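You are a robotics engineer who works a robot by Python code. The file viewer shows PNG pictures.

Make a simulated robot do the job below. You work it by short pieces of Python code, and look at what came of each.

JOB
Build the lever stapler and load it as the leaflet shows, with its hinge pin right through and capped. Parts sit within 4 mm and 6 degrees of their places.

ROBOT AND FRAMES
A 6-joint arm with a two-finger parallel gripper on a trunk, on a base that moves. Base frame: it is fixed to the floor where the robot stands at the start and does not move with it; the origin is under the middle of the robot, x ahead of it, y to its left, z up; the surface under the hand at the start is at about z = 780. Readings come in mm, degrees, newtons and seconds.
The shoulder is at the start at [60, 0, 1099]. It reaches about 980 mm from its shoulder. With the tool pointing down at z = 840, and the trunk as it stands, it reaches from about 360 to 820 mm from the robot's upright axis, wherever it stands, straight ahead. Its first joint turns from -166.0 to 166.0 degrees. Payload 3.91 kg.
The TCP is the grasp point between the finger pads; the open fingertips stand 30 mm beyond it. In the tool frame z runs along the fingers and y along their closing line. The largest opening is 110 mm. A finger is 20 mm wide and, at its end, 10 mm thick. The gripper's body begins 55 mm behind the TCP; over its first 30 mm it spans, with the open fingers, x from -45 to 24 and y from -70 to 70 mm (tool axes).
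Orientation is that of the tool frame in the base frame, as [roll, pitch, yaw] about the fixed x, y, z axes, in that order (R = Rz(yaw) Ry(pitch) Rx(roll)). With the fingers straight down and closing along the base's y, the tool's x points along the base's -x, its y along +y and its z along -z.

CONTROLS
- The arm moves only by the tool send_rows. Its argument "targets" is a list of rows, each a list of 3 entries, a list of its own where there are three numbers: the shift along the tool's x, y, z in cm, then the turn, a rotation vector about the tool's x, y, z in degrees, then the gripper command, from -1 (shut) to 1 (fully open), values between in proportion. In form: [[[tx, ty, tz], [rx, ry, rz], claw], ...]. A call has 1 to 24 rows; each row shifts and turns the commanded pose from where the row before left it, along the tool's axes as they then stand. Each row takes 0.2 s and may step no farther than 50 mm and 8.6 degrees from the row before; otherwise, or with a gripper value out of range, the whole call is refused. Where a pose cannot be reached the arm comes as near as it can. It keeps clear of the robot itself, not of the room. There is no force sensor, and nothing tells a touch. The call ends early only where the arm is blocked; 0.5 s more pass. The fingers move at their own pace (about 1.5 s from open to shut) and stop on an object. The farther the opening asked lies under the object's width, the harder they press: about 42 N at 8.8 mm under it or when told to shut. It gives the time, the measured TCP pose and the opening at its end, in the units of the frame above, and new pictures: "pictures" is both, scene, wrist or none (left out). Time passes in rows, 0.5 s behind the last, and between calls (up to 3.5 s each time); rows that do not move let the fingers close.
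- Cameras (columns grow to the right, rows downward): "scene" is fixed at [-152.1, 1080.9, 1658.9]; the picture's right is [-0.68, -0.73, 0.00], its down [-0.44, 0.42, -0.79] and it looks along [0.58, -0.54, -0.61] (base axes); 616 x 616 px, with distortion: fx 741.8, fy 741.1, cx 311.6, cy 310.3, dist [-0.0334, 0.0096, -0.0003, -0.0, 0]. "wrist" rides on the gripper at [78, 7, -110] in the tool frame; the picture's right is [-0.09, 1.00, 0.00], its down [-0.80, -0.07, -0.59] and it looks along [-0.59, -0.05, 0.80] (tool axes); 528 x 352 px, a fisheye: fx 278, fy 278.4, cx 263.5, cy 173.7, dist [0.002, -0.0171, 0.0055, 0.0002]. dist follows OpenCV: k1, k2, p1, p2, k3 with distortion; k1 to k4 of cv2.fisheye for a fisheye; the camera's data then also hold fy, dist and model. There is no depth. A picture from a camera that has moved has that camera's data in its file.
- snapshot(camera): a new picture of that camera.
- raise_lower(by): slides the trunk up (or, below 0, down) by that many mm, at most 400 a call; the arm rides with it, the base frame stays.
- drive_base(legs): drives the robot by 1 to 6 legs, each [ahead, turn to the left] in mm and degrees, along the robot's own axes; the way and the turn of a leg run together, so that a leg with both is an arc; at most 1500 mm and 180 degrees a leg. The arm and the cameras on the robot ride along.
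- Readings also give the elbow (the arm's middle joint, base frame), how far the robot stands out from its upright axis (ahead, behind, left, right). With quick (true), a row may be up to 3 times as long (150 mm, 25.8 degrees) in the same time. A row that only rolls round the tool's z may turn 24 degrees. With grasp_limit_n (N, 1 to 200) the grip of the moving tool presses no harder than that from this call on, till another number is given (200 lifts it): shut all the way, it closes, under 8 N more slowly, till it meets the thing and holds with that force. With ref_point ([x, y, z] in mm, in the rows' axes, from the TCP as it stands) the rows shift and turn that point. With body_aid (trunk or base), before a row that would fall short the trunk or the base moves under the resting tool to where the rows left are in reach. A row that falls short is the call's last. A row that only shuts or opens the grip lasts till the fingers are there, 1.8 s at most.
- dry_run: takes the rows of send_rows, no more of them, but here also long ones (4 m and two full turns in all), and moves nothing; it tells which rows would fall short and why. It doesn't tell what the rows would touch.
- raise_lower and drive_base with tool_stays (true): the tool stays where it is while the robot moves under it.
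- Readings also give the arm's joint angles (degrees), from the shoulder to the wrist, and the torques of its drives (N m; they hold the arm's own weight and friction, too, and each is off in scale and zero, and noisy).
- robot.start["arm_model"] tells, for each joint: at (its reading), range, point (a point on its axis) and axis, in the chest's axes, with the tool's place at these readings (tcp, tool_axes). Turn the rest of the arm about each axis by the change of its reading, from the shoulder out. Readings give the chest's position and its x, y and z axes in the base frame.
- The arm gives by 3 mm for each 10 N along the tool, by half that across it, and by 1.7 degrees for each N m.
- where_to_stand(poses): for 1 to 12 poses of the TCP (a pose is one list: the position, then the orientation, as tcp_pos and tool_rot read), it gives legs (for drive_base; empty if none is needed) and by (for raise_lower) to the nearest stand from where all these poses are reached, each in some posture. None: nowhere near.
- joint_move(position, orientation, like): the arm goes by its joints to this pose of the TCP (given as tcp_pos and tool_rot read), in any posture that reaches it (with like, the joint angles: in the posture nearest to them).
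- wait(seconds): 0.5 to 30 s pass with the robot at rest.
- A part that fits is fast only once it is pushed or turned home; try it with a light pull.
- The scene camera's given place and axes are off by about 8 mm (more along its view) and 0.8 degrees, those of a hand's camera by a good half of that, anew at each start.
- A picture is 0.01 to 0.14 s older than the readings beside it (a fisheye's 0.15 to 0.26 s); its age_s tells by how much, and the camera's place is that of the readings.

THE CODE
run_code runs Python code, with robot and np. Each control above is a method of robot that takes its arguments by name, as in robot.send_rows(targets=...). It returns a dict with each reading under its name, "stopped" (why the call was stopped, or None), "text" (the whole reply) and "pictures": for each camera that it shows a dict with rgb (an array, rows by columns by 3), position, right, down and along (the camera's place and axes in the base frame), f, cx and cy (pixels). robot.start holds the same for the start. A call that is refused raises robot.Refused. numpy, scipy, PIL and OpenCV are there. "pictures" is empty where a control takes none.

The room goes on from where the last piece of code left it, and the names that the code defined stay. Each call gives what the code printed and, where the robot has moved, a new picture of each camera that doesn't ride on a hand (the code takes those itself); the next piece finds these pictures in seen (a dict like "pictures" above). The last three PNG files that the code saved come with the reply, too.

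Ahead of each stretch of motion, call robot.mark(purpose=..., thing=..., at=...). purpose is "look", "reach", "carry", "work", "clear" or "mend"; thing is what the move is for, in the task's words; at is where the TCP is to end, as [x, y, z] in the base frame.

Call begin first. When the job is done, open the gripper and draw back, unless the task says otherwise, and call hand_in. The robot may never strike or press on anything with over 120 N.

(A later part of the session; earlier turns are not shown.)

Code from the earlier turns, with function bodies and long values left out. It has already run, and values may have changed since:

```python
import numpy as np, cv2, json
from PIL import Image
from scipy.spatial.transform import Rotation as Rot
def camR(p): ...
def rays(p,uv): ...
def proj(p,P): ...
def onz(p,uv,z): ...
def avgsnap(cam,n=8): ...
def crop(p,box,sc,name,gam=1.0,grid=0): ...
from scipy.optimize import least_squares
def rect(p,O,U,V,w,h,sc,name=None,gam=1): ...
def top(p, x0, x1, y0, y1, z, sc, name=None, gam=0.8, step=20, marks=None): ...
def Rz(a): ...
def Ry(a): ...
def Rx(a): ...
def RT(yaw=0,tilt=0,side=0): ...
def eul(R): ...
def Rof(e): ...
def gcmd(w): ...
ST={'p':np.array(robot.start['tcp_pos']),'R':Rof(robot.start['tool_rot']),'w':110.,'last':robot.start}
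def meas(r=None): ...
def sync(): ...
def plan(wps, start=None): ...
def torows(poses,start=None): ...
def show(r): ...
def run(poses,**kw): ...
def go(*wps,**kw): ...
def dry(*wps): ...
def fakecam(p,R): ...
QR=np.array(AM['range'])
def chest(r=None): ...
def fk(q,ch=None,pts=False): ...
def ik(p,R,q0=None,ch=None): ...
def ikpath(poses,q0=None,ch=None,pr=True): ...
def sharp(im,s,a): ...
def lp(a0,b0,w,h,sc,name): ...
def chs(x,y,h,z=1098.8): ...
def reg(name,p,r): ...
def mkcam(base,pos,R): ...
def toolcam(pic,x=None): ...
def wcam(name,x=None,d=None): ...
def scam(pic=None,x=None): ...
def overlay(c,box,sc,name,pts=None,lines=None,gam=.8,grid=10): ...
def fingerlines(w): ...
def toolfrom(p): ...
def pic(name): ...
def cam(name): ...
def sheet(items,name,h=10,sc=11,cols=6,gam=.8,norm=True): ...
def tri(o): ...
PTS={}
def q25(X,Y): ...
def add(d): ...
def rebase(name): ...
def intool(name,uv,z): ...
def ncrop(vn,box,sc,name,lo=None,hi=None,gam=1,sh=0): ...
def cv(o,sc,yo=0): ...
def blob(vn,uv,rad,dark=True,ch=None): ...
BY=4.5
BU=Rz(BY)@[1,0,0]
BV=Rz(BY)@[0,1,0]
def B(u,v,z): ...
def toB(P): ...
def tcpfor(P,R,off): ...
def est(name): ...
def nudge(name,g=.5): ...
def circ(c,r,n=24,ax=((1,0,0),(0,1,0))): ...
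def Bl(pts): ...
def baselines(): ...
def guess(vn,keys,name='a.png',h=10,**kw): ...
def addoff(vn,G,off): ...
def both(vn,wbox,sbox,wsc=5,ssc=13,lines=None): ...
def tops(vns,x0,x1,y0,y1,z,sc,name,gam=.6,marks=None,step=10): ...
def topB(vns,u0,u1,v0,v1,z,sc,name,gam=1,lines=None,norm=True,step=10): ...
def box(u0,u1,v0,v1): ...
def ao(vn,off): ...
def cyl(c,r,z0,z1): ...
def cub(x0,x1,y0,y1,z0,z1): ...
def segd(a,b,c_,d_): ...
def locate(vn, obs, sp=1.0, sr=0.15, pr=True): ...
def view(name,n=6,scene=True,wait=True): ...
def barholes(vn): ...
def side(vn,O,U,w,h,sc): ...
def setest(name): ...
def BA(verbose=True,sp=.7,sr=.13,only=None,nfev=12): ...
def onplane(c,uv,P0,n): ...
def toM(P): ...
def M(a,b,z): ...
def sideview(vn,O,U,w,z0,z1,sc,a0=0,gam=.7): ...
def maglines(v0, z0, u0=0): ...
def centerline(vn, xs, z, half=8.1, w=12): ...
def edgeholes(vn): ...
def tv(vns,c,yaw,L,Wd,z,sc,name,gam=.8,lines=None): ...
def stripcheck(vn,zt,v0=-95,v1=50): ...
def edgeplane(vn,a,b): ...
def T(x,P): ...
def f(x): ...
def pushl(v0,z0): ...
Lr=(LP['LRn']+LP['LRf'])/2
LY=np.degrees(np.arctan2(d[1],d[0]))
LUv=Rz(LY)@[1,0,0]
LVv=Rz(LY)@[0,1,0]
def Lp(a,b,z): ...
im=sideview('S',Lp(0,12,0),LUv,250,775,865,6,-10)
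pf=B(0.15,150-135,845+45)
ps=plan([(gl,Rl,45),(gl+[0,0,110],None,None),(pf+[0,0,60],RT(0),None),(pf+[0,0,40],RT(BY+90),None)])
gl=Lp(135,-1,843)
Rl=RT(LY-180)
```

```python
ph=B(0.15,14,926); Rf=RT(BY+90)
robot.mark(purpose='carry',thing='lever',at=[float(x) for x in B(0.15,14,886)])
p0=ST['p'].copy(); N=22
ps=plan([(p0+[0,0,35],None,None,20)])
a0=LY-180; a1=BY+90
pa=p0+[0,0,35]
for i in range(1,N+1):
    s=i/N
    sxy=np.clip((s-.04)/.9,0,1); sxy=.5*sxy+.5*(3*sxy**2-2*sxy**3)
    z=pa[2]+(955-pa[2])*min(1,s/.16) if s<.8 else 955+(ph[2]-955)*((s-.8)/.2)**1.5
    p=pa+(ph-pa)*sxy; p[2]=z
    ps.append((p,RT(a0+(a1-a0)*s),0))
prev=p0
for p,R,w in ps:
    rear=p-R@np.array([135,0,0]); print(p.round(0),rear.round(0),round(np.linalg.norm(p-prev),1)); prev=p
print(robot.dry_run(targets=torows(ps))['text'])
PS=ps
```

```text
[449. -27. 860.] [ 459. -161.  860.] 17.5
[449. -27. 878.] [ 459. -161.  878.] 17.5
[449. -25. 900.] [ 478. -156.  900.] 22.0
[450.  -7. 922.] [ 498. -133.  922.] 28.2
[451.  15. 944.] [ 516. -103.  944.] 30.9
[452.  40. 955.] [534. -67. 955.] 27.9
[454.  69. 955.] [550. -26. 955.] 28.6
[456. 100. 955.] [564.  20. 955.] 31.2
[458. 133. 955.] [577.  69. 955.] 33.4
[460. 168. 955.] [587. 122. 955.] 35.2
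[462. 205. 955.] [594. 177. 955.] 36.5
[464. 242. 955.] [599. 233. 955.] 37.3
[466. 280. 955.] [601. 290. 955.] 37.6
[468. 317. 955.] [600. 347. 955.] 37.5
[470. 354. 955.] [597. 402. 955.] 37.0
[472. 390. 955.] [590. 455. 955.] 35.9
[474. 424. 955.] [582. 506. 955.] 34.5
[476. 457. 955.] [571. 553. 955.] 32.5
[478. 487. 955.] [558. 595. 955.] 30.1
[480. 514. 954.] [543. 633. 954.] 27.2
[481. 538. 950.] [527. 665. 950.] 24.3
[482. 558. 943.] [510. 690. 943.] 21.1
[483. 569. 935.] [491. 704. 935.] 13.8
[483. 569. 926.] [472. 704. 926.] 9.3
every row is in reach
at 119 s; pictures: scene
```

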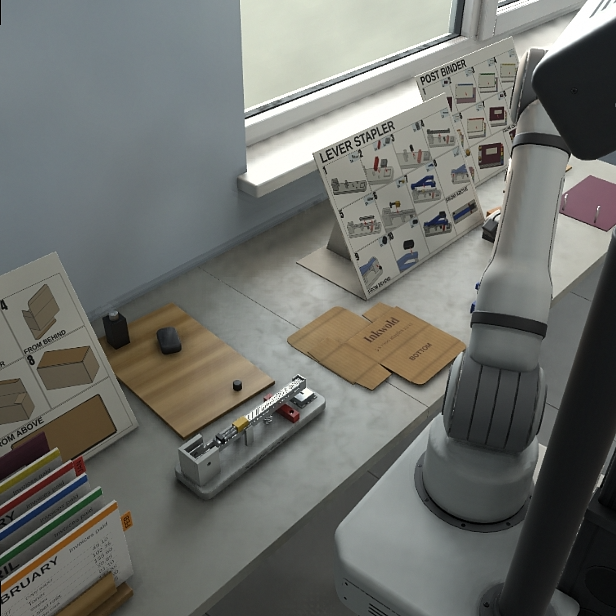

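```python
run(PS)
view('w36')
crop(pic('w36'),(0,0,528,352),2.5,'a.png',.8,20)
ncrop('S:w36',(165,330,335,510),7,'b.png',gam=.8,sh=.6)
```

```text
t 124.1 tcp [483.8, 568.3, 926.3] rot [180.0, 0.2, -85.8] w 21.5 stop None | err [ 1.05 -0.87  0.3 ] [ 0.2   0.02 -0.3 ]
  q [-12.3, 4.8, 0.0, 136.1, 0.3, 39.0, -72.8] tq [1.25, -9.94, -2.4, -7.3, -0.16, 0.36, 0.1]
w36 tcp [485.13 566.59 926.24] rot [-179.98    0.15  -85.9 ] err [ 2.38 -2.57  0.24] [ 0.15 -0.   -0.4 ]
at 125 s; pictures: scene, a.png, b.png
```

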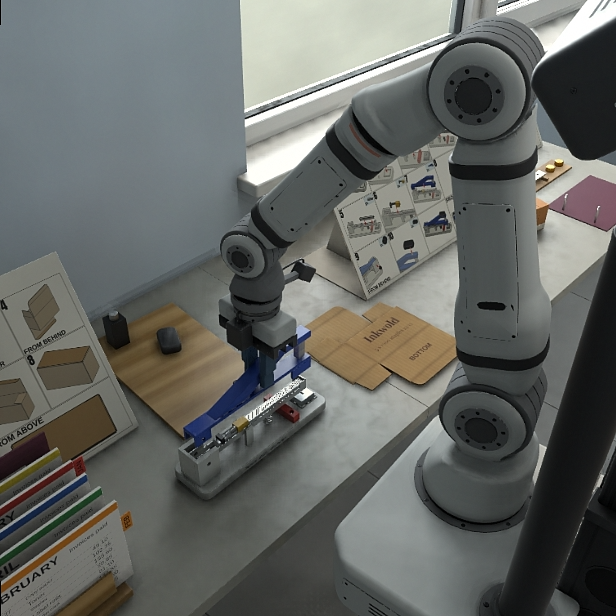

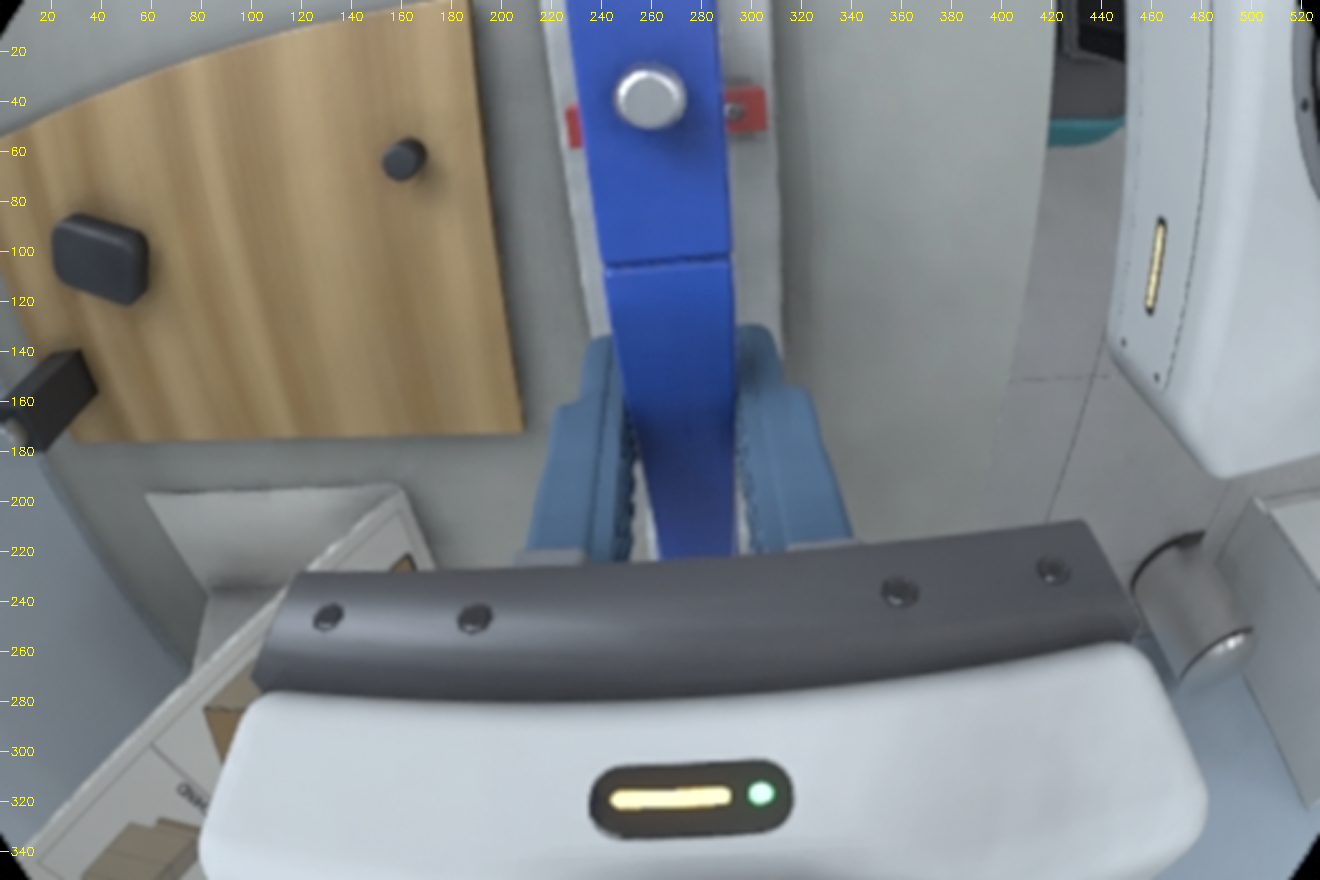

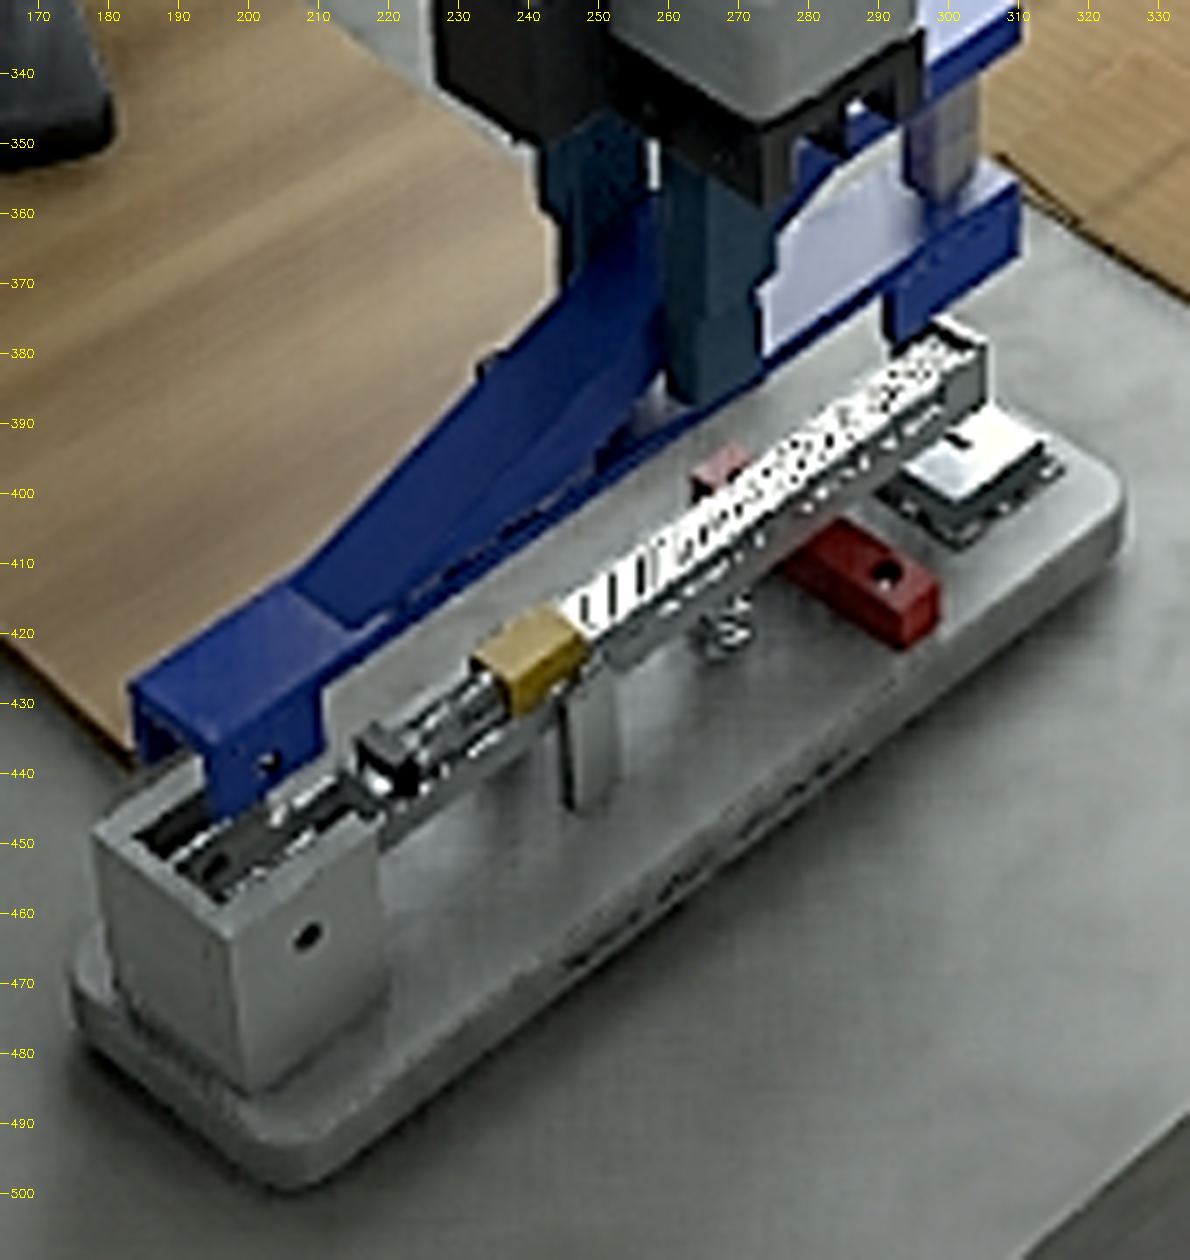

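```python
G=guess('w36',['st1','st2','cap','pinh','cflap','cnotch','lBL','hoA','hoB','hoC','hoD','hoE','hoF','hoG','bxf','bxBR','bNR','bNL','bFR','bFL'],'a.png')
print(G)
ncrop('S:w36',(172,405,232,475),18,'b.png',gam=.7,sh=.3)
ncrop('S:w36',(270,325,325,395),18,'c.png',gam=.7,sh=.3)
print({k:PTS[k].round(1) for k in ['st1','st2','cap','bxf','bxBR','bNR','bNL','bFR','bFL','hNF','hNR','hFF','hFR','hoN']})
print(meas())
```

```text
{'st1': (np.float64(293.8), np.float64(45.1)), 'st2': (np.float64(240.1), np.float64(50.3)), 'cap': (np.float64(160.3), np.float64(64.6)), 'pinh': (np.float64(3.5), np.float64(176.8)), 'hoA': (np.float64(6.6), np.float64(181.1)), 'hoB': (np.float64(18.1), np.float64(181.1)), 'hoC': (np.float64(21.1), np.float64(140.7)), 'hoD': (np.float64(32.8), np.float64(138.9)), 'hoF': (np.float64(269.7), np.float64(217.3)), 'hoG': (np.float64(8.4), np.float64(162.3)), 'bxf': (np.float64(57.9), np.float64(197.8)), 'bxBR': (np.float64(161.6), np.float64(194.4)), 'bNL': (np.float64(210.4), np.float64(173.2)), 'bFL': (np.float64(29.8), np.float64(176.9))}
{'st1': array([464.5, 522.1, 811.6]), 'st2': array([508.3, 526. , 810.8]), 'cap': array([583.3, 535.4, 798.7]), 'bxf': array([815.3, 713.7, 782. ]), 'bxBR': array([624.1, 703.3, 782.3]), 'bNR': array([554.6, 477.6, 786.4]), 'bNL': array([553.1, 667.5, 786.7]), 'bFR': array([853.9, 479.2, 786.6]), 'bFL': array([853.2, 668.9, 786.7]), 'hNF': array([453.1, 671.8, 847.2]), 'hNR': array([450. , 710.8, 847.3]), 'hFF': array([496.3, 675.1, 847.4]), 'hFR': array([492.9, 714.8, 847.3]), 'hoN': array([451.3, 690.8, 832.1])}
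(array([484.2, 568. , 926.3]), array([[ 0.07, -1.  , -0.  ],
       [-1.  , -0.07,  0.  ],
       [-0.  ,  0.  , -1.  ]]))
at 125 s; pictures: a.png, b.png, c.png
```

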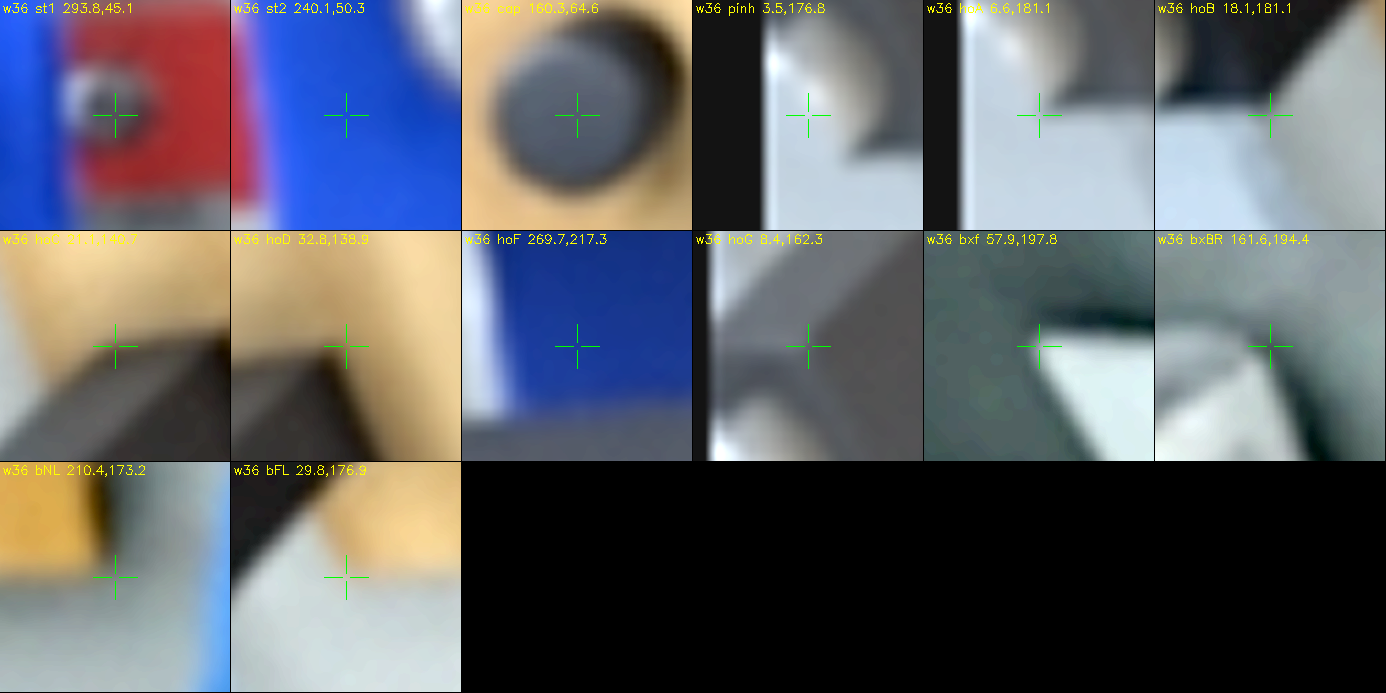

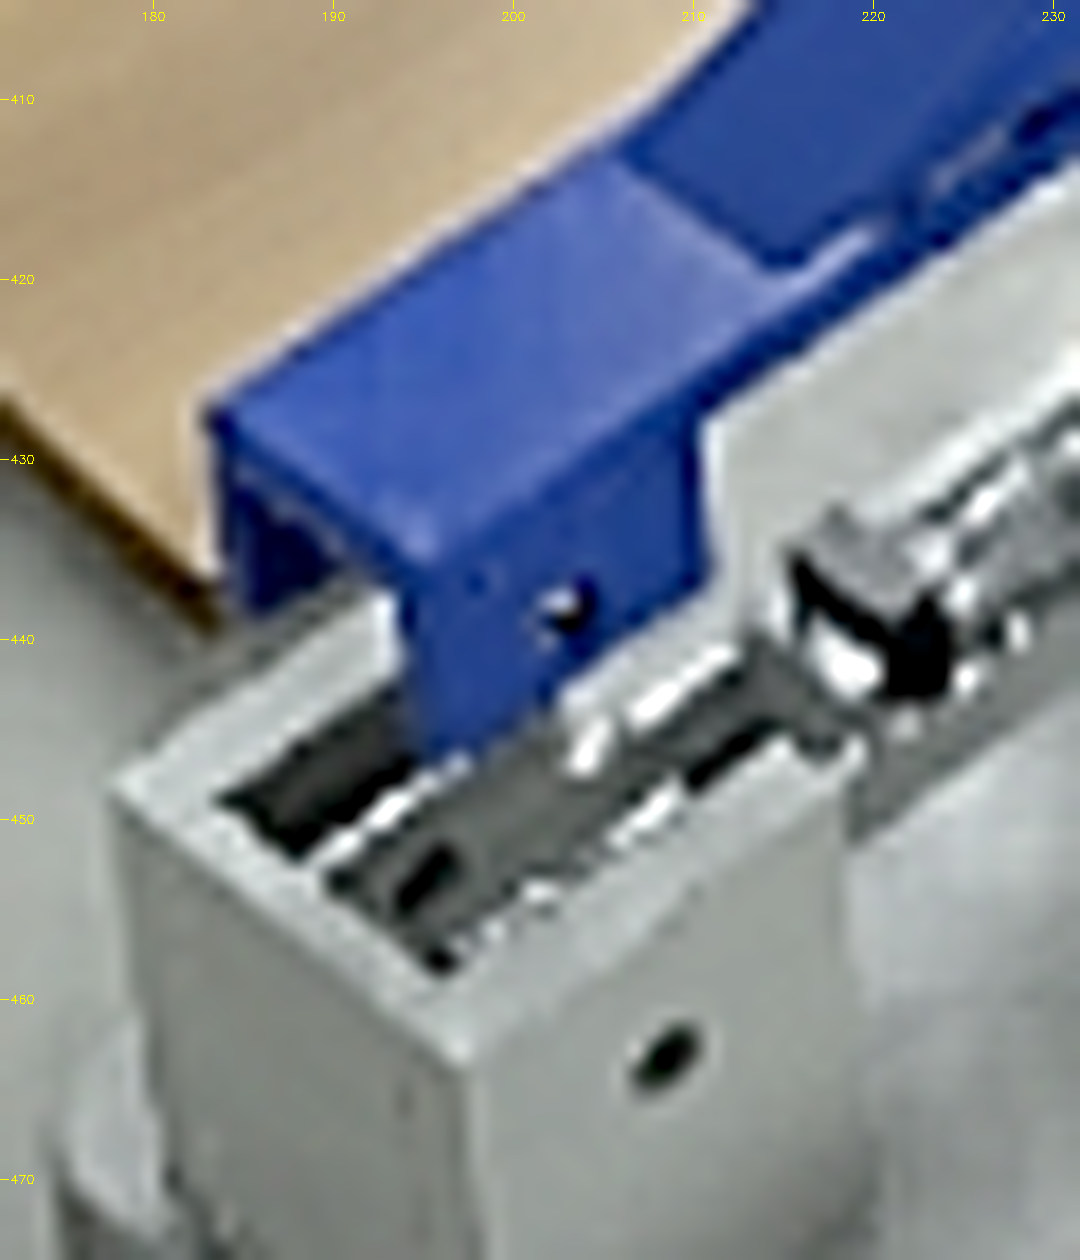

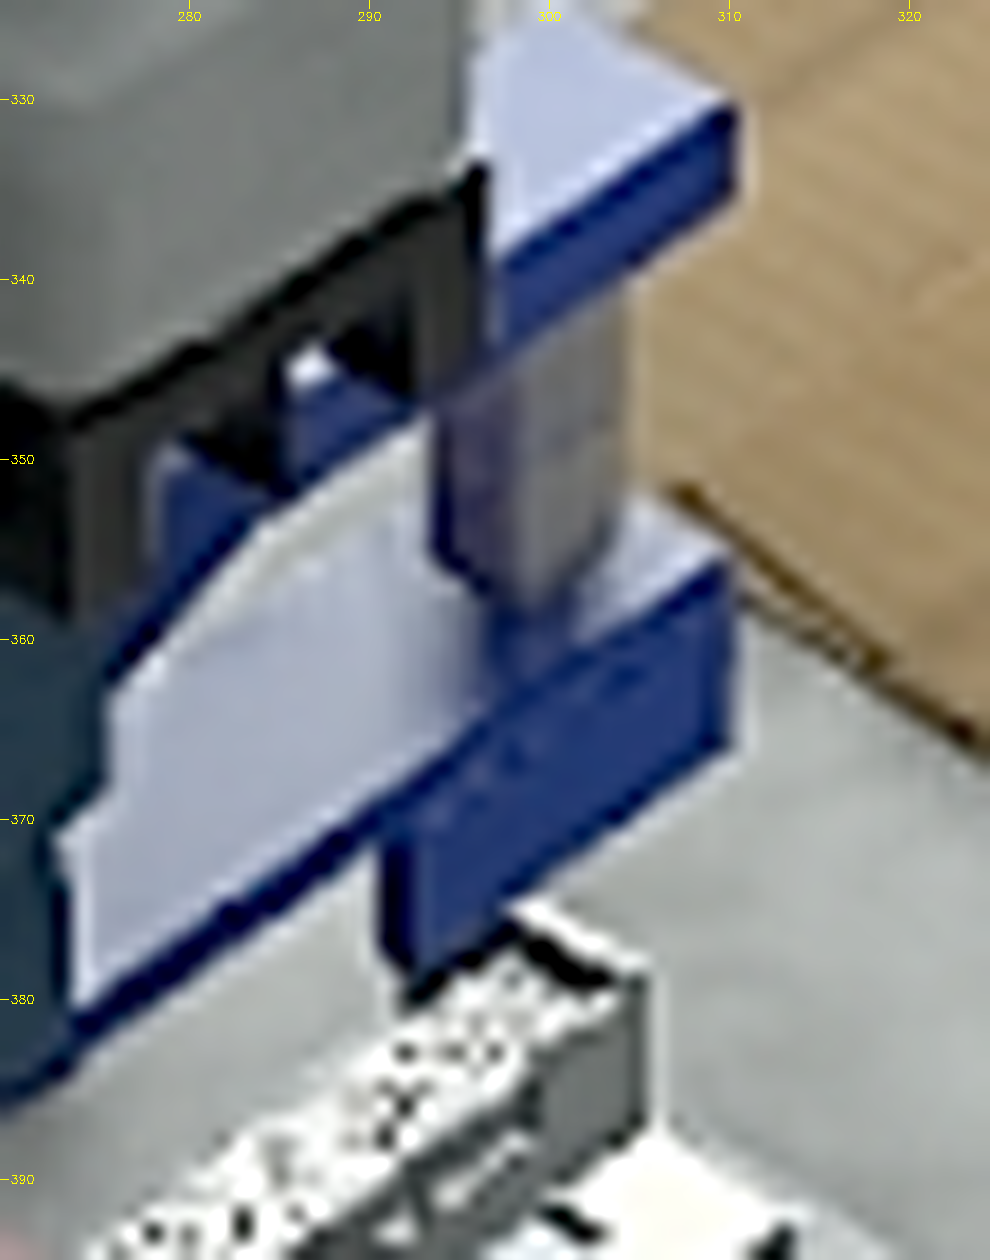

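```python
off={'st1':(-.2,-.9),'cap':(-.75,-.1),'bNL':(-1.1,.2),'bFL':(-.4,.6),'bxf':(-1,-1),'hoB':(-.2,-.8)}
locate('w36',[(k,(G[k][0]+o[0],G[k][1]+o[1])) for k,o in off.items()],sp=1.2)
print(est('w36')[0], Rot.from_matrix(est('w36')[1]).as_euler('xyz',degrees=True))
sheet([('w35','peg',(267.3,20.8)),('g8','peg',(259.3,38.5)),('w36','peg',(259.3,38.5)),('w35','seamL',(255.3,63)),('w35','seamR',(287.5,60.3)),('g8','seamL',(241.5,107.5)),('g8','seamR',(292,103)),('w36','seamL',(241.5,106.5)),('w36','seamR',(292,102)),('w35','rearL',(271.8,210.3)),('w35','rearR',(293.8,209.2))],'a.png',h=16,sc=9,cols=4)
print(toolcam(pic('w36'))['position'])
```

```text
w36 d [-0.58  0.55 -0.44 -0.02 -0.03  0.05] res [-0.3  0.4  0.1 -0.4  0.4 -0.4 -0.1 -0.9  0.4  0.7 -0.5  0.5] tcp B [  1.38  12.58 925.83] ST B [  0.15  14.   926.  ]
[484.09 567.85 925.83] [-179.96    0.15  -85.8 ]
[  85.44    3.05 -114.54]
at 125 s; pictures: a.png
```

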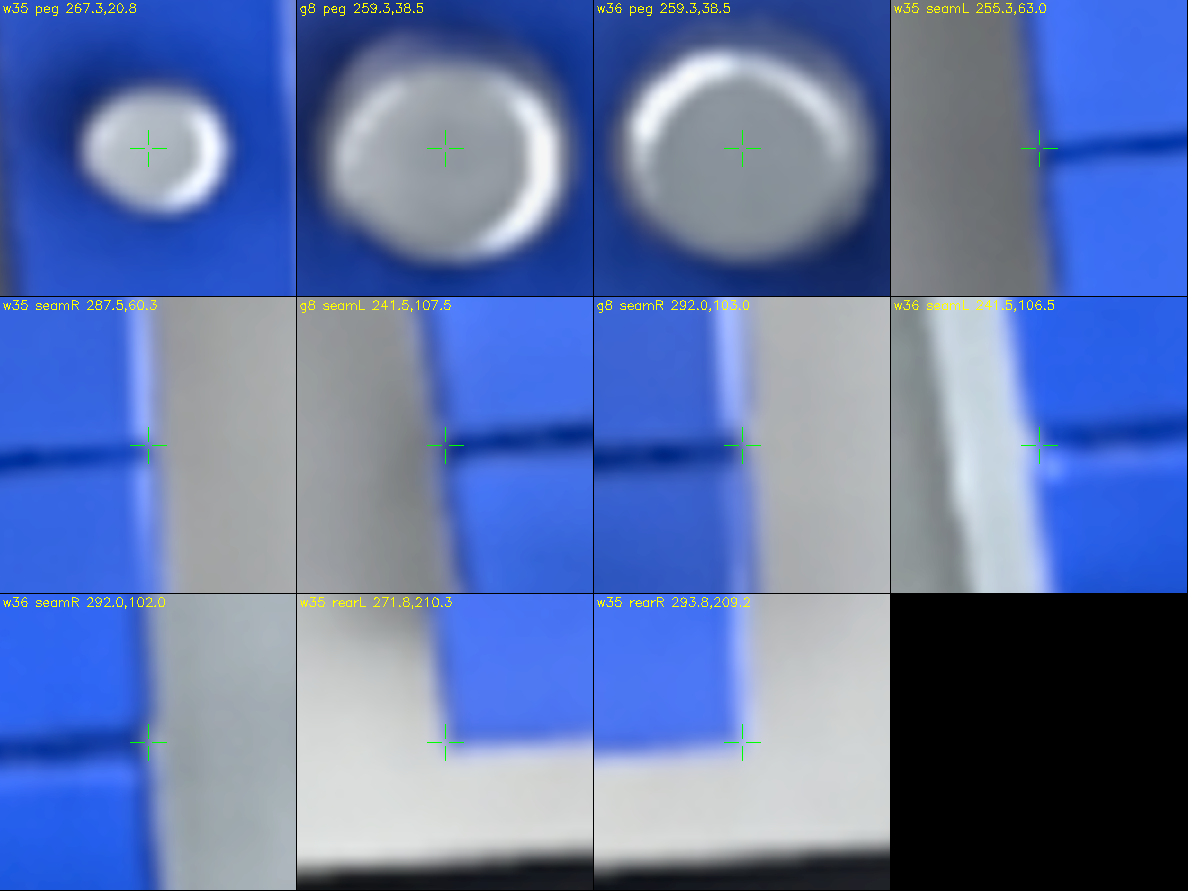

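```python
def toL(P): 
    P=np.asarray(P)-Lr*[1,1,0]; return np.stack([P@LUv,P@LVv,P[...,2]],-1)
sL=tri({'w35':(255.3,63.8),'g8':(241.3,107.9)}); sR=tri({'w35':(288,60.8),'g8':(292.5,103.6)}); pg=tri({'w35':(268,21.2),'g8':(259.2,40)})
print('seam',toL(sL),toL(sR),'peg',toL(pg))
tp,tR=est('g8'); print('tcp g8',toL(tp))
for z in(-9,-10,-11,-12):
    print(z,intool('g8',[(241.3,107.9),(292.5,103.6)],z).ravel(),intool('w36',[(241.2,106.4),(292.2,102.3)],z).ravel(),intool('w36',[(259.5,39.8)],z-6).ravel())
for z in (802,803,804,805): print(z,toL(onz(cam('w35'),[(271.7,211.3),(294.3,209.8)],z)).ravel())
sc=cam('S:w36')
# near face of the ear
pts={'rearTop':(195.3,436.2),'rearBot':(195.9,447.4),'frontBot':(211.2,437.2),'frontTop':(210.6,428),'hole':(202.8,438.6),'cheekRB':(292.6,379.3),'cheekFB':(310.3,366.2),'cheekFT':(310.2,355.3),'handleFT':(310.6,330.2)}
for u in(-13,-12,-11,-10):
    print('u',u,{k:tuple(toB(onplane(sc,uv,B(u,0,0),BU))[0][1:].round(1).tolist()) for k,uv in pts.items()})
print('block', {k:toB(onplane(sc,uv,B(-21.5,0,0),BU))[0].round(1) for k,uv in {'hole':(208.5,463.3),'NR':(197.4,463.6),'NF':(218.6,449)}.items()})
print('far rear top', [toB(onz(sc,(183,427.6),z))[0].round(1) for z in (885,886,887,888)])
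print('near rear top', [toB(onz(sc,pts['rearTop'],z))[0].round(1) for z in (885,886,887,888)])
print('block top',toB(onz(sc,[(177.6,448.5),(197.4,463.6),(183.3,449)],847.2)))
```

```text
seam [179.22   9.17 855.94] [180.01 -10.9  858.16] peg [207.13  -1.01 871.05]
tcp g8 [134.73  -0.41 841.39]
-9 [ 42.19 -10.3   -9.    42.23  10.65  -9.  ] [ 42.85 -10.25  -9.    42.81  10.55  -9.  ] [ 70.3    0.03 -15.  ]
-10 [ 42.6  -10.17 -10.    42.64  10.57 -10.  ] [ 43.26 -10.13 -10.    43.21  10.48 -10.  ] [ 70.45   0.07 -16.  ]
-11 [ 43.01 -10.05 -11.    43.04  10.5  -11.  ] [ 43.66 -10.   -11.    43.62  10.41 -11.  ] [ 70.61   0.1  -17.  ]
-12 [ 43.42  -9.92 -12.    43.45  10.43 -12.  ] [ 44.06  -9.87 -12.    44.02  10.34 -12.  ] [ 70.76   0.13 -18.  ]
802 [  0.77  11.74 802.     0.51 -14.01 802.  ]
803 [  1.74  11.68 803.     1.48 -13.95 803.  ]
804 [  2.71  11.63 804.     2.45 -13.89 804.  ]
805 [  3.67  11.58 805.     3.41 -13.82 805.  ]
u -13 {'rearTop': (149.8, 891.1), 'rearBot': (150.9, 869.3), 'frontBot': (122.8, 867.7), 'frontTop': (122.3, 886.0), 'hole': (137.6, 876.6), 'cheekRB': (-44.3, 865.4), 'cheekFB': (-84.9, 866.0), 'cheekFT': (-84.0, 889.3), 'handleFT': (-83.6, 940.0)}
u -12 {'rearTop': (149.0, 889.8), 'rearBot': (150.2, 868.0), 'frontBot': (122.0, 866.3), 'frontTop': (121.5, 884.7), 'hole': (136.8, 875.2), 'cheekRB': (-45.3, 864.1), 'cheekFB': (-86.0, 864.6), 'cheekFT': (-85.1, 888.0), 'handleFT': (-84.7, 938.8)}
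u -11 {'rearTop': (148.3, 888.4), 'rearBot': (149.5, 866.6), 'frontBot': (121.3, 864.9), 'frontTop': (120.8, 883.4), 'hole': (136.1, 873.9), 'cheekRB': (-46.4, 862.7), 'cheekFB': (-87.1, 863.2), 'cheekFT': (-86.3, 886.7), 'handleFT': (-85.8, 937.6)}
u -10 {'rearTop': (147.6, 887.1), 'rearBot': (148.7, 865.2), 'frontBot': (120.5, 863.6), 'frontTop': (120.0, 882.1), 'hole': (135.3, 872.5), 'cheekRB': (-47.5, 861.3), 'cheekFB': (-88.3, 861.9), 'cheekFT': (-87.4, 885.3), 'handleFT': (-87.0, 936.3)}
block {'hole': array([-21.5, 138.6, 832.3]), 'NR': array([-21.5, 157.7, 848. ]), 'NF': array([-21.5, 118.2, 845.8])}
far rear top [array([ 16.3, 147.6, 885. ]), array([ 15.5, 148.1, 886. ]), array([ 14.7, 148.7, 887. ]), array([ 14. , 149.2, 888. ])]
near rear top [array([ -8.4, 146.4, 885. ]), array([ -9.2, 147. , 886. ]), array([ -9.9, 147.5, 887. ]), array([-10.7, 148.1, 888. ])]
block top [[ 20.57 158.28 847.2 ]
 [-20.94 157.32 847.2 ]
 [ 13.97 153.35 847.2 ]]
at 125 s; pictures: none, as the robot has not moved
```

```python
nudge('w36',1)
print(toB(ST['p']))
go((B(0.1,15.5,912),Rf,None,8))
view('w37')
def levlines(vr,zt,ur=0.15,uf=None,zf=None):
    # vr: v of the rear end, zt: z of the plate's top
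    uf=ur if uf is None else uf; zf=zt if zf is None else zf
    def P(b,a,dz): return B(ur+(uf-ur)*a/234+b,vr-a,zt+(zf-zt)*a/234+dz)
    h=12.4
    L=[[P(h,0,0),P(h,45,0)],[P(h,0,0),P(-h,0,0),P(-h,234.5,0),P(-h,234.5,-22.7),P(-h,194.5,-22.7),P(-h,194.5,-4),P(-h,28,-4),P(-h,28,-22.7),P(-h,0,-22.7),P(-h,0,0)],[P(h,0,0),P(h,0,-22.7)]]
    L.append(circ(P(-h,14,-14.7),3,ax=(BV,(0,0,1)))); return L
blk=[Bl([(-21.45,118.5,847.2),(-21.45,158.2,847.2),(21.75,158.2,847.2),(21.75,118.5,847.2),(13.55,118.5,847.2),(13.55,152.4,847.2),(-13.25,152.4,847.2),(-13.25,118.5,847.2),(-21.45,118.5,847.2)]),circ(B(-21.45,138.2,832.2),3.1,ax=(BV,(0,0,1)))]
overlay(cam('S:w37'),(172,410,232,475),18,'b.png',lines=levlines(151.1,873.5)+blk,gam=.6)
ncrop('S:w37',(172,410,232,475),18,'c.png',gam=.7,sh=.3)
G=guess('w37',['st1','cap','hoB','bxf','bxBR','bNL','bFL'],'a.png')
```

```text
[  1.38  12.58 925.83]
t 125.3 tcp [482.2, 573.5, 913.5] rot [180.0, 0.2, -85.3] w 21.5 stop None | err [-0.38  2.84  1.5 ] [0.2  0.02 0.2 ]
  q [-13.0, 6.5, 0.0, 136.8, 0.3, 36.7, -72.8] tq [1.34, -11.33, -2.44, -6.9, -0.07, 0.36, 0.06]
w37 tcp [483.81 571.65 913.02] rot [179.94   0.07 -85.33] err [1.23 0.99 1.02] [0.07 0.07 0.17]
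at 126 s; pictures: scene, b.png, c.png, a.png
```

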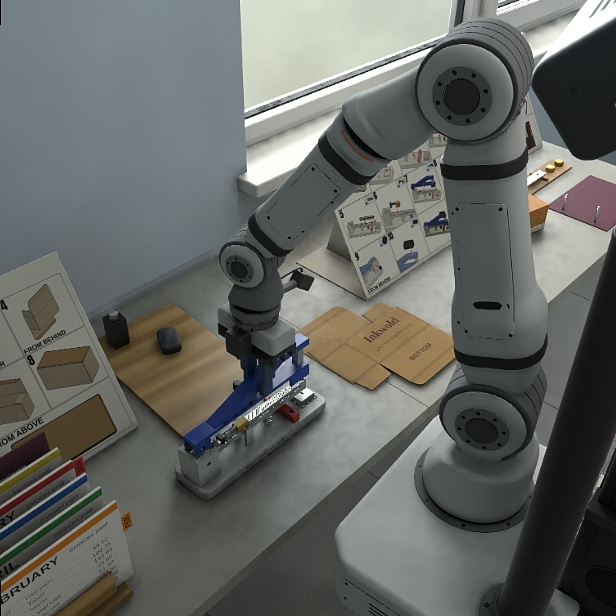

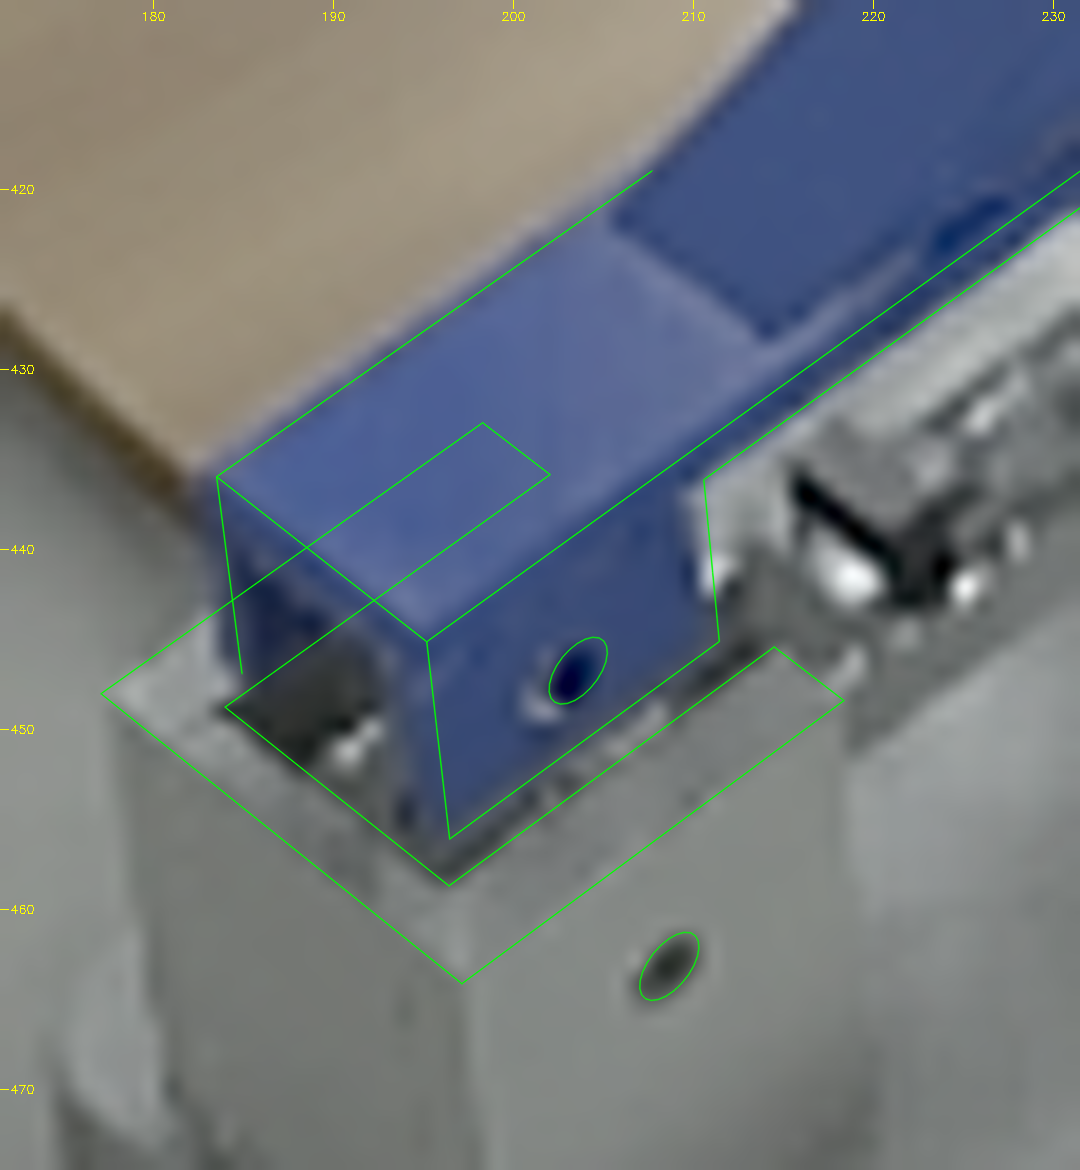

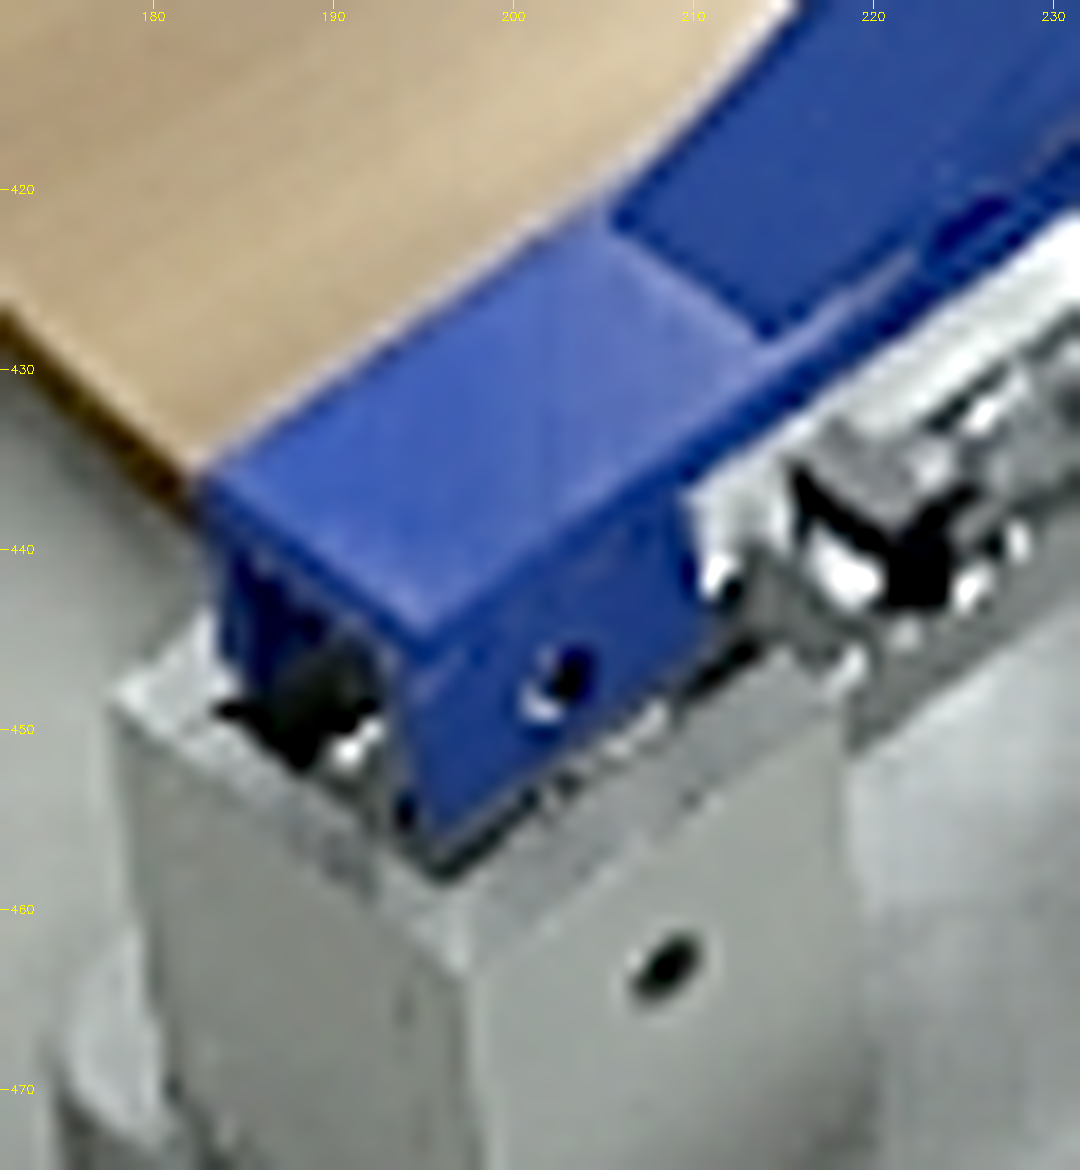

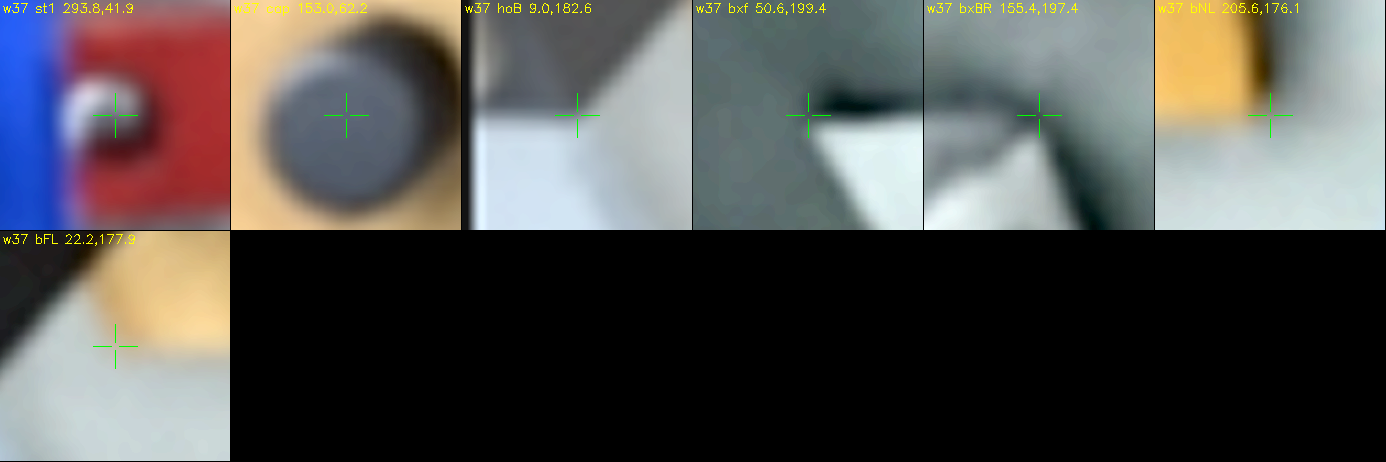

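```python
off={'st1':(-.2,.3),'cap':(-.3,1.45),'bNL':(-1.1,.9),'bFL':(.3,1.1),'bxf':(0,.5),'hoB':(.3,.3)}
locate('w37',[(k,(G[k][0]+o[0],G[k][1]+o[1])) for k,o in off.items()],sp=1.2)
print(Rot.from_matrix(est('w37')[1]).as_euler('xyz',degrees=True))
def lum(vn): return pic(vn)['rgb'].astype(np.float32)
def edgefit(vn,P0,P1,n=12,h=2.5,ch=None):
    # mean offset (px) of the strongest luminance step from the projected line, along its normal
    c=cam(vn); im=lum(vn); g=im@np.array(ch if ch is not None else [.4,.5,.1],np.float32)
    q=proj(c,np.linspace(np.array(P0,float),np.array(P1,float),n)); t=q[-1]-q[0]; t/=np.linalg.norm(t); nn=np.array([t[1],-t[0]])
    s=np.arange(-h,h+.01,.1); M=q[:,None,:]+s[None,:,None]*nn
    pr=cv2.remap(g,M[...,0].astype(np.float32),M[...,1].astype(np.float32),cv2.INTER_CUBIC).mean(0)
    d=np.abs(np.gradient(cv2.GaussianBlur(pr[None],(0,0),2)[0])); i=d.argmax(); w=np.clip(d-.6*d[i],0,None)*(np.abs(s-s[i])<1.2)
    o=(w*s).sum()/w.sum(); return o,nn,q.mean(0)+o*nn
def solve(vn,edges,x0,prior):
    obs=[]
    for f in edges:
        a,b=f(x0); o,nn,m=edgefit(vn,a,b); obs.append((f,nn,m)); print('  edge off',round(o,2),nn.round(2))
    def r(x):
        out=[]
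        for f,nn,m in obs:
            a,b=f(x); out.append((proj(cam(vn),(np.array(a)+np.array(b))/2)[0]-m)@nn/.25)
        return np.r_[out,(x-x0)/prior]
    s=least_squares(r,x0); print(vn,s.x.round(2),(s.fun[:len(obs)]*.25).round(2)); return s.x
E=[lambda x:(B(x[0]+x[3],x[1]-3,x[2]),B(x[0]+x[3],x[1]-35,x[2])),   # far top edge
   lambda x:(B(x[0]-x[3],x[1]-32,x[2]-x[4]),B(x[0]-x[3],x[1]-50,x[2]-x[4])),  # plate's lower near edge
   lambda x:(B(x[0]+x[3],x[1],x[2]-4),B(x[0]+x[3],x[1],x[2]-19)),  # far ear rear edge
   lambda x:(B(x[0]-x[3],x[1]-28,x[2]-7),B(x[0]-x[3],x[1]-28,x[2]-17)),  # near ear front edge
   lambda x:(B(x[0]-x[3],x[1]-12,x[2]-22.7),B(x[0]-x[3],x[1]-26,x[2]-22.7)),
   lambda x:(B(x[0]-x[3],x[1]-3,x[2]),B(x[0]-x[3],x[1]-30,x[2])),
   lambda x:(B(x[0]-x[3]+3,x[1],x[2]),B(x[0]+x[3]-3,x[1],x[2]))]
x36=solve('S:w36',E,np.array([2.2,148.2,887.3,12.4,4]),np.array([3,3,.3,.5,1]))
x37=solve('S:w37',E,np.array([.5,152,874.4,12.4,4]),np.array([3,3,.3,.5,1]))
EB=[lambda x:(B(x[0]+21.6,x[1]-2,x[2]),B(x[0]+21.6,x[1]-18,x[2])),
    lambda x:(B(x[0]+21.6,x[1],x[2]-4),B(x[0]+21.6,x[1],x[2]-30)),
    lambda x:(B(x[0]-21.6,x[1],x[2]-4),B(x[0]-21.6,x[1],x[2]-30)),
    lambda x:(B(x[0]-18,x[1],x[2]),B(x[0]+18,x[1],x[2])),
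    lambda x:(B(x[0]-21.6,x[1]-3,x[2]),B(x[0]-21.6,x[1]-35,x[2])),
    lambda x:(B(x[0]-21.6,x[1]-39.7,x[2]-8),B(x[0]-21.6,x[1]-39.7,x[2]-35)),
    lambda x:(B(x[0]-10,x[1]-5.8,x[2]),B(x[0]+10,x[1]-5.8,x[2])),
    lambda x:(B(x[0]+13.4,x[1]-8,x[2]),B(x[0]+13.4,x[1]-22,x[2])),
    lambda x:(B(x[0]-13.4,x[1]-8,x[2]),B(x[0]-13.4,x[1]-35,x[2]))]
xb=solve('S',EB,np.array([.15,158.2,847.2]),np.array([3,3,.1]))
xb=solve('S:w35',EB,np.array([.15,158.2,847.2]),np.array([3,3,.1]))
```

```text
w37 d [-0.45 -0.5  -0.35 -0.08 -0.03 -0.05] res [-0.4  0.5 -0.1 -0.5  0.9 -0.1 -0.2 -0.5  0.   0.1 -0.2  0.4] tcp B [  0.12  16.76 913.12] ST B [  0.1  15.5 912. ]
[179.99   0.06 -85.42]
  edge off 0.38 [-0.57 -0.82]
  edge off -0.48 [-0.58 -0.81]
  edge off -0.56 [ 0.99 -0.13]
  edge off -0.33 [ 1.   -0.09]
  edge off 0.05 [-0.59 -0.81]
  edge off 0.41 [-0.58 -0.81]
  edge off -0.34 [-0.61  0.79]
S:w36 [  2.82 148.19 887.31  12.63   5.23] [ 0.1   0.18  0.21  0.16  0.18 -0.18  0.34]
  edge off 0.08 [-0.57 -0.82]
  edge off -0.67 [-0.59 -0.81]
  edge off -0.39 [ 0.99 -0.13]
  edge off 0.01 [ 1.  -0.1]
  edge off -1.2 [-0.59 -0.81]
  edge off 0.07 [-0.58 -0.81]
  edge off -0.32 [-0.62  0.79]
S:w37 [  0.22 152.14 874.41  12.9    4.41] [ 0.05  0.06  0.21  0.25  0.76 -0.51  0.41]
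  edge off -0.16 [-0.58 -0.82]
  edge off 0.19 [ 0.99 -0.14]
  edge off -0.04 [ 0.99 -0.12]
  edge off -0.14 [-0.63  0.78]
  edge off 0.21 [-0.6 -0.8]
  edge off -0.18 [ 1.   -0.09]
  edge off 0.52 [-0.62  0.78]
  edge off 0.1 [-0.58 -0.81]
  edge off -0.08 [-0.59 -0.81]
S [  0.13 158.35 847.2 ] [ 0.15 -0.27 -0.04  0.24 -0.23  0.11 -0.42 -0.11  0.06]
  edge off -0.17 [-0.58 -0.82]
  edge off 0.22 [ 0.99 -0.14]
  edge off 0.02 [ 0.99 -0.12]
  edge off -0.14 [-0.63  0.78]
  edge off 0.22 [-0.6 -0.8]
  edge off -0.24 [ 1.   -0.09]
  edge off 0.53 [-0.62  0.78]
  edge off 0.1 [-0.58 -0.81]
  edge off 1.34 [-0.59 -0.81]
S:w35 [  0.65 158.14 847.2 ] [ 0.44 -0.38 -0.2   0.1   0.07  0.05 -0.57  0.18 -1.05]
at 126 s; pictures: none, as the robot has not moved
```

```python
nudge('w37',1)
go((B(-.2,15.7,910),Rf,None,3),(B(-.2,15.7,904.5),Rf,None,3))
view('w38')
overlay(cam('S:w38'),(172,415,232,475),18,'b.png',lines=levlines(151.2,865.8)+blk,gam=.6)
ncrop('S:w38',(172,335,322,475),8,'c.png',gam=.7,sh=.3)
G=guess('w38',['st1','cap','hoB','bxf','bxBR','bNL','bFL'],'a.png')
x38=solve('S:w38',E[:4]+E[5:],np.array([.2,151.2,865.8,12.6,5]),np.array([3,3,.3,.3,.5]))
```

```text
t 126.9 tcp [480.0, 570.0, 907.1] rot [179.8, 0.9, -85.3] w 21.5 stop None | err [-2.27 -0.84  2.6 ] [0.88 0.27 0.2 ]
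  q [-12.4, 7.3, 0.0, 137.4, 1.5, 35.2, -74.3] tq [-0.31, -8.47, -2.48, -5.82, -0.25, 0.29, 0.15]
w38 tcp [481.68 569.86 906.7 ] rot [179.75   0.72 -85.35] err [-0.59 -0.98  2.2 ] [0.7  0.31 0.15]
  edge off 1.97 [-0.58 -0.82]
  edge off 0.49 [-0.59 -0.81]
  edge off 0.24 [ 0.99 -0.13]
  edge off 1.9 [ 1.  -0.1]
  edge off 1.02 [-0.59 -0.81]
  edge off -1.69 [-0.62  0.79]
S:w38 [  2.34 148.14 865.87  13.43   5.28] [-0.28  0.17  0.34 -0.75 -0.24 -0.31]
at 127 s; pictures: scene, b.png, c.png, a.png
```

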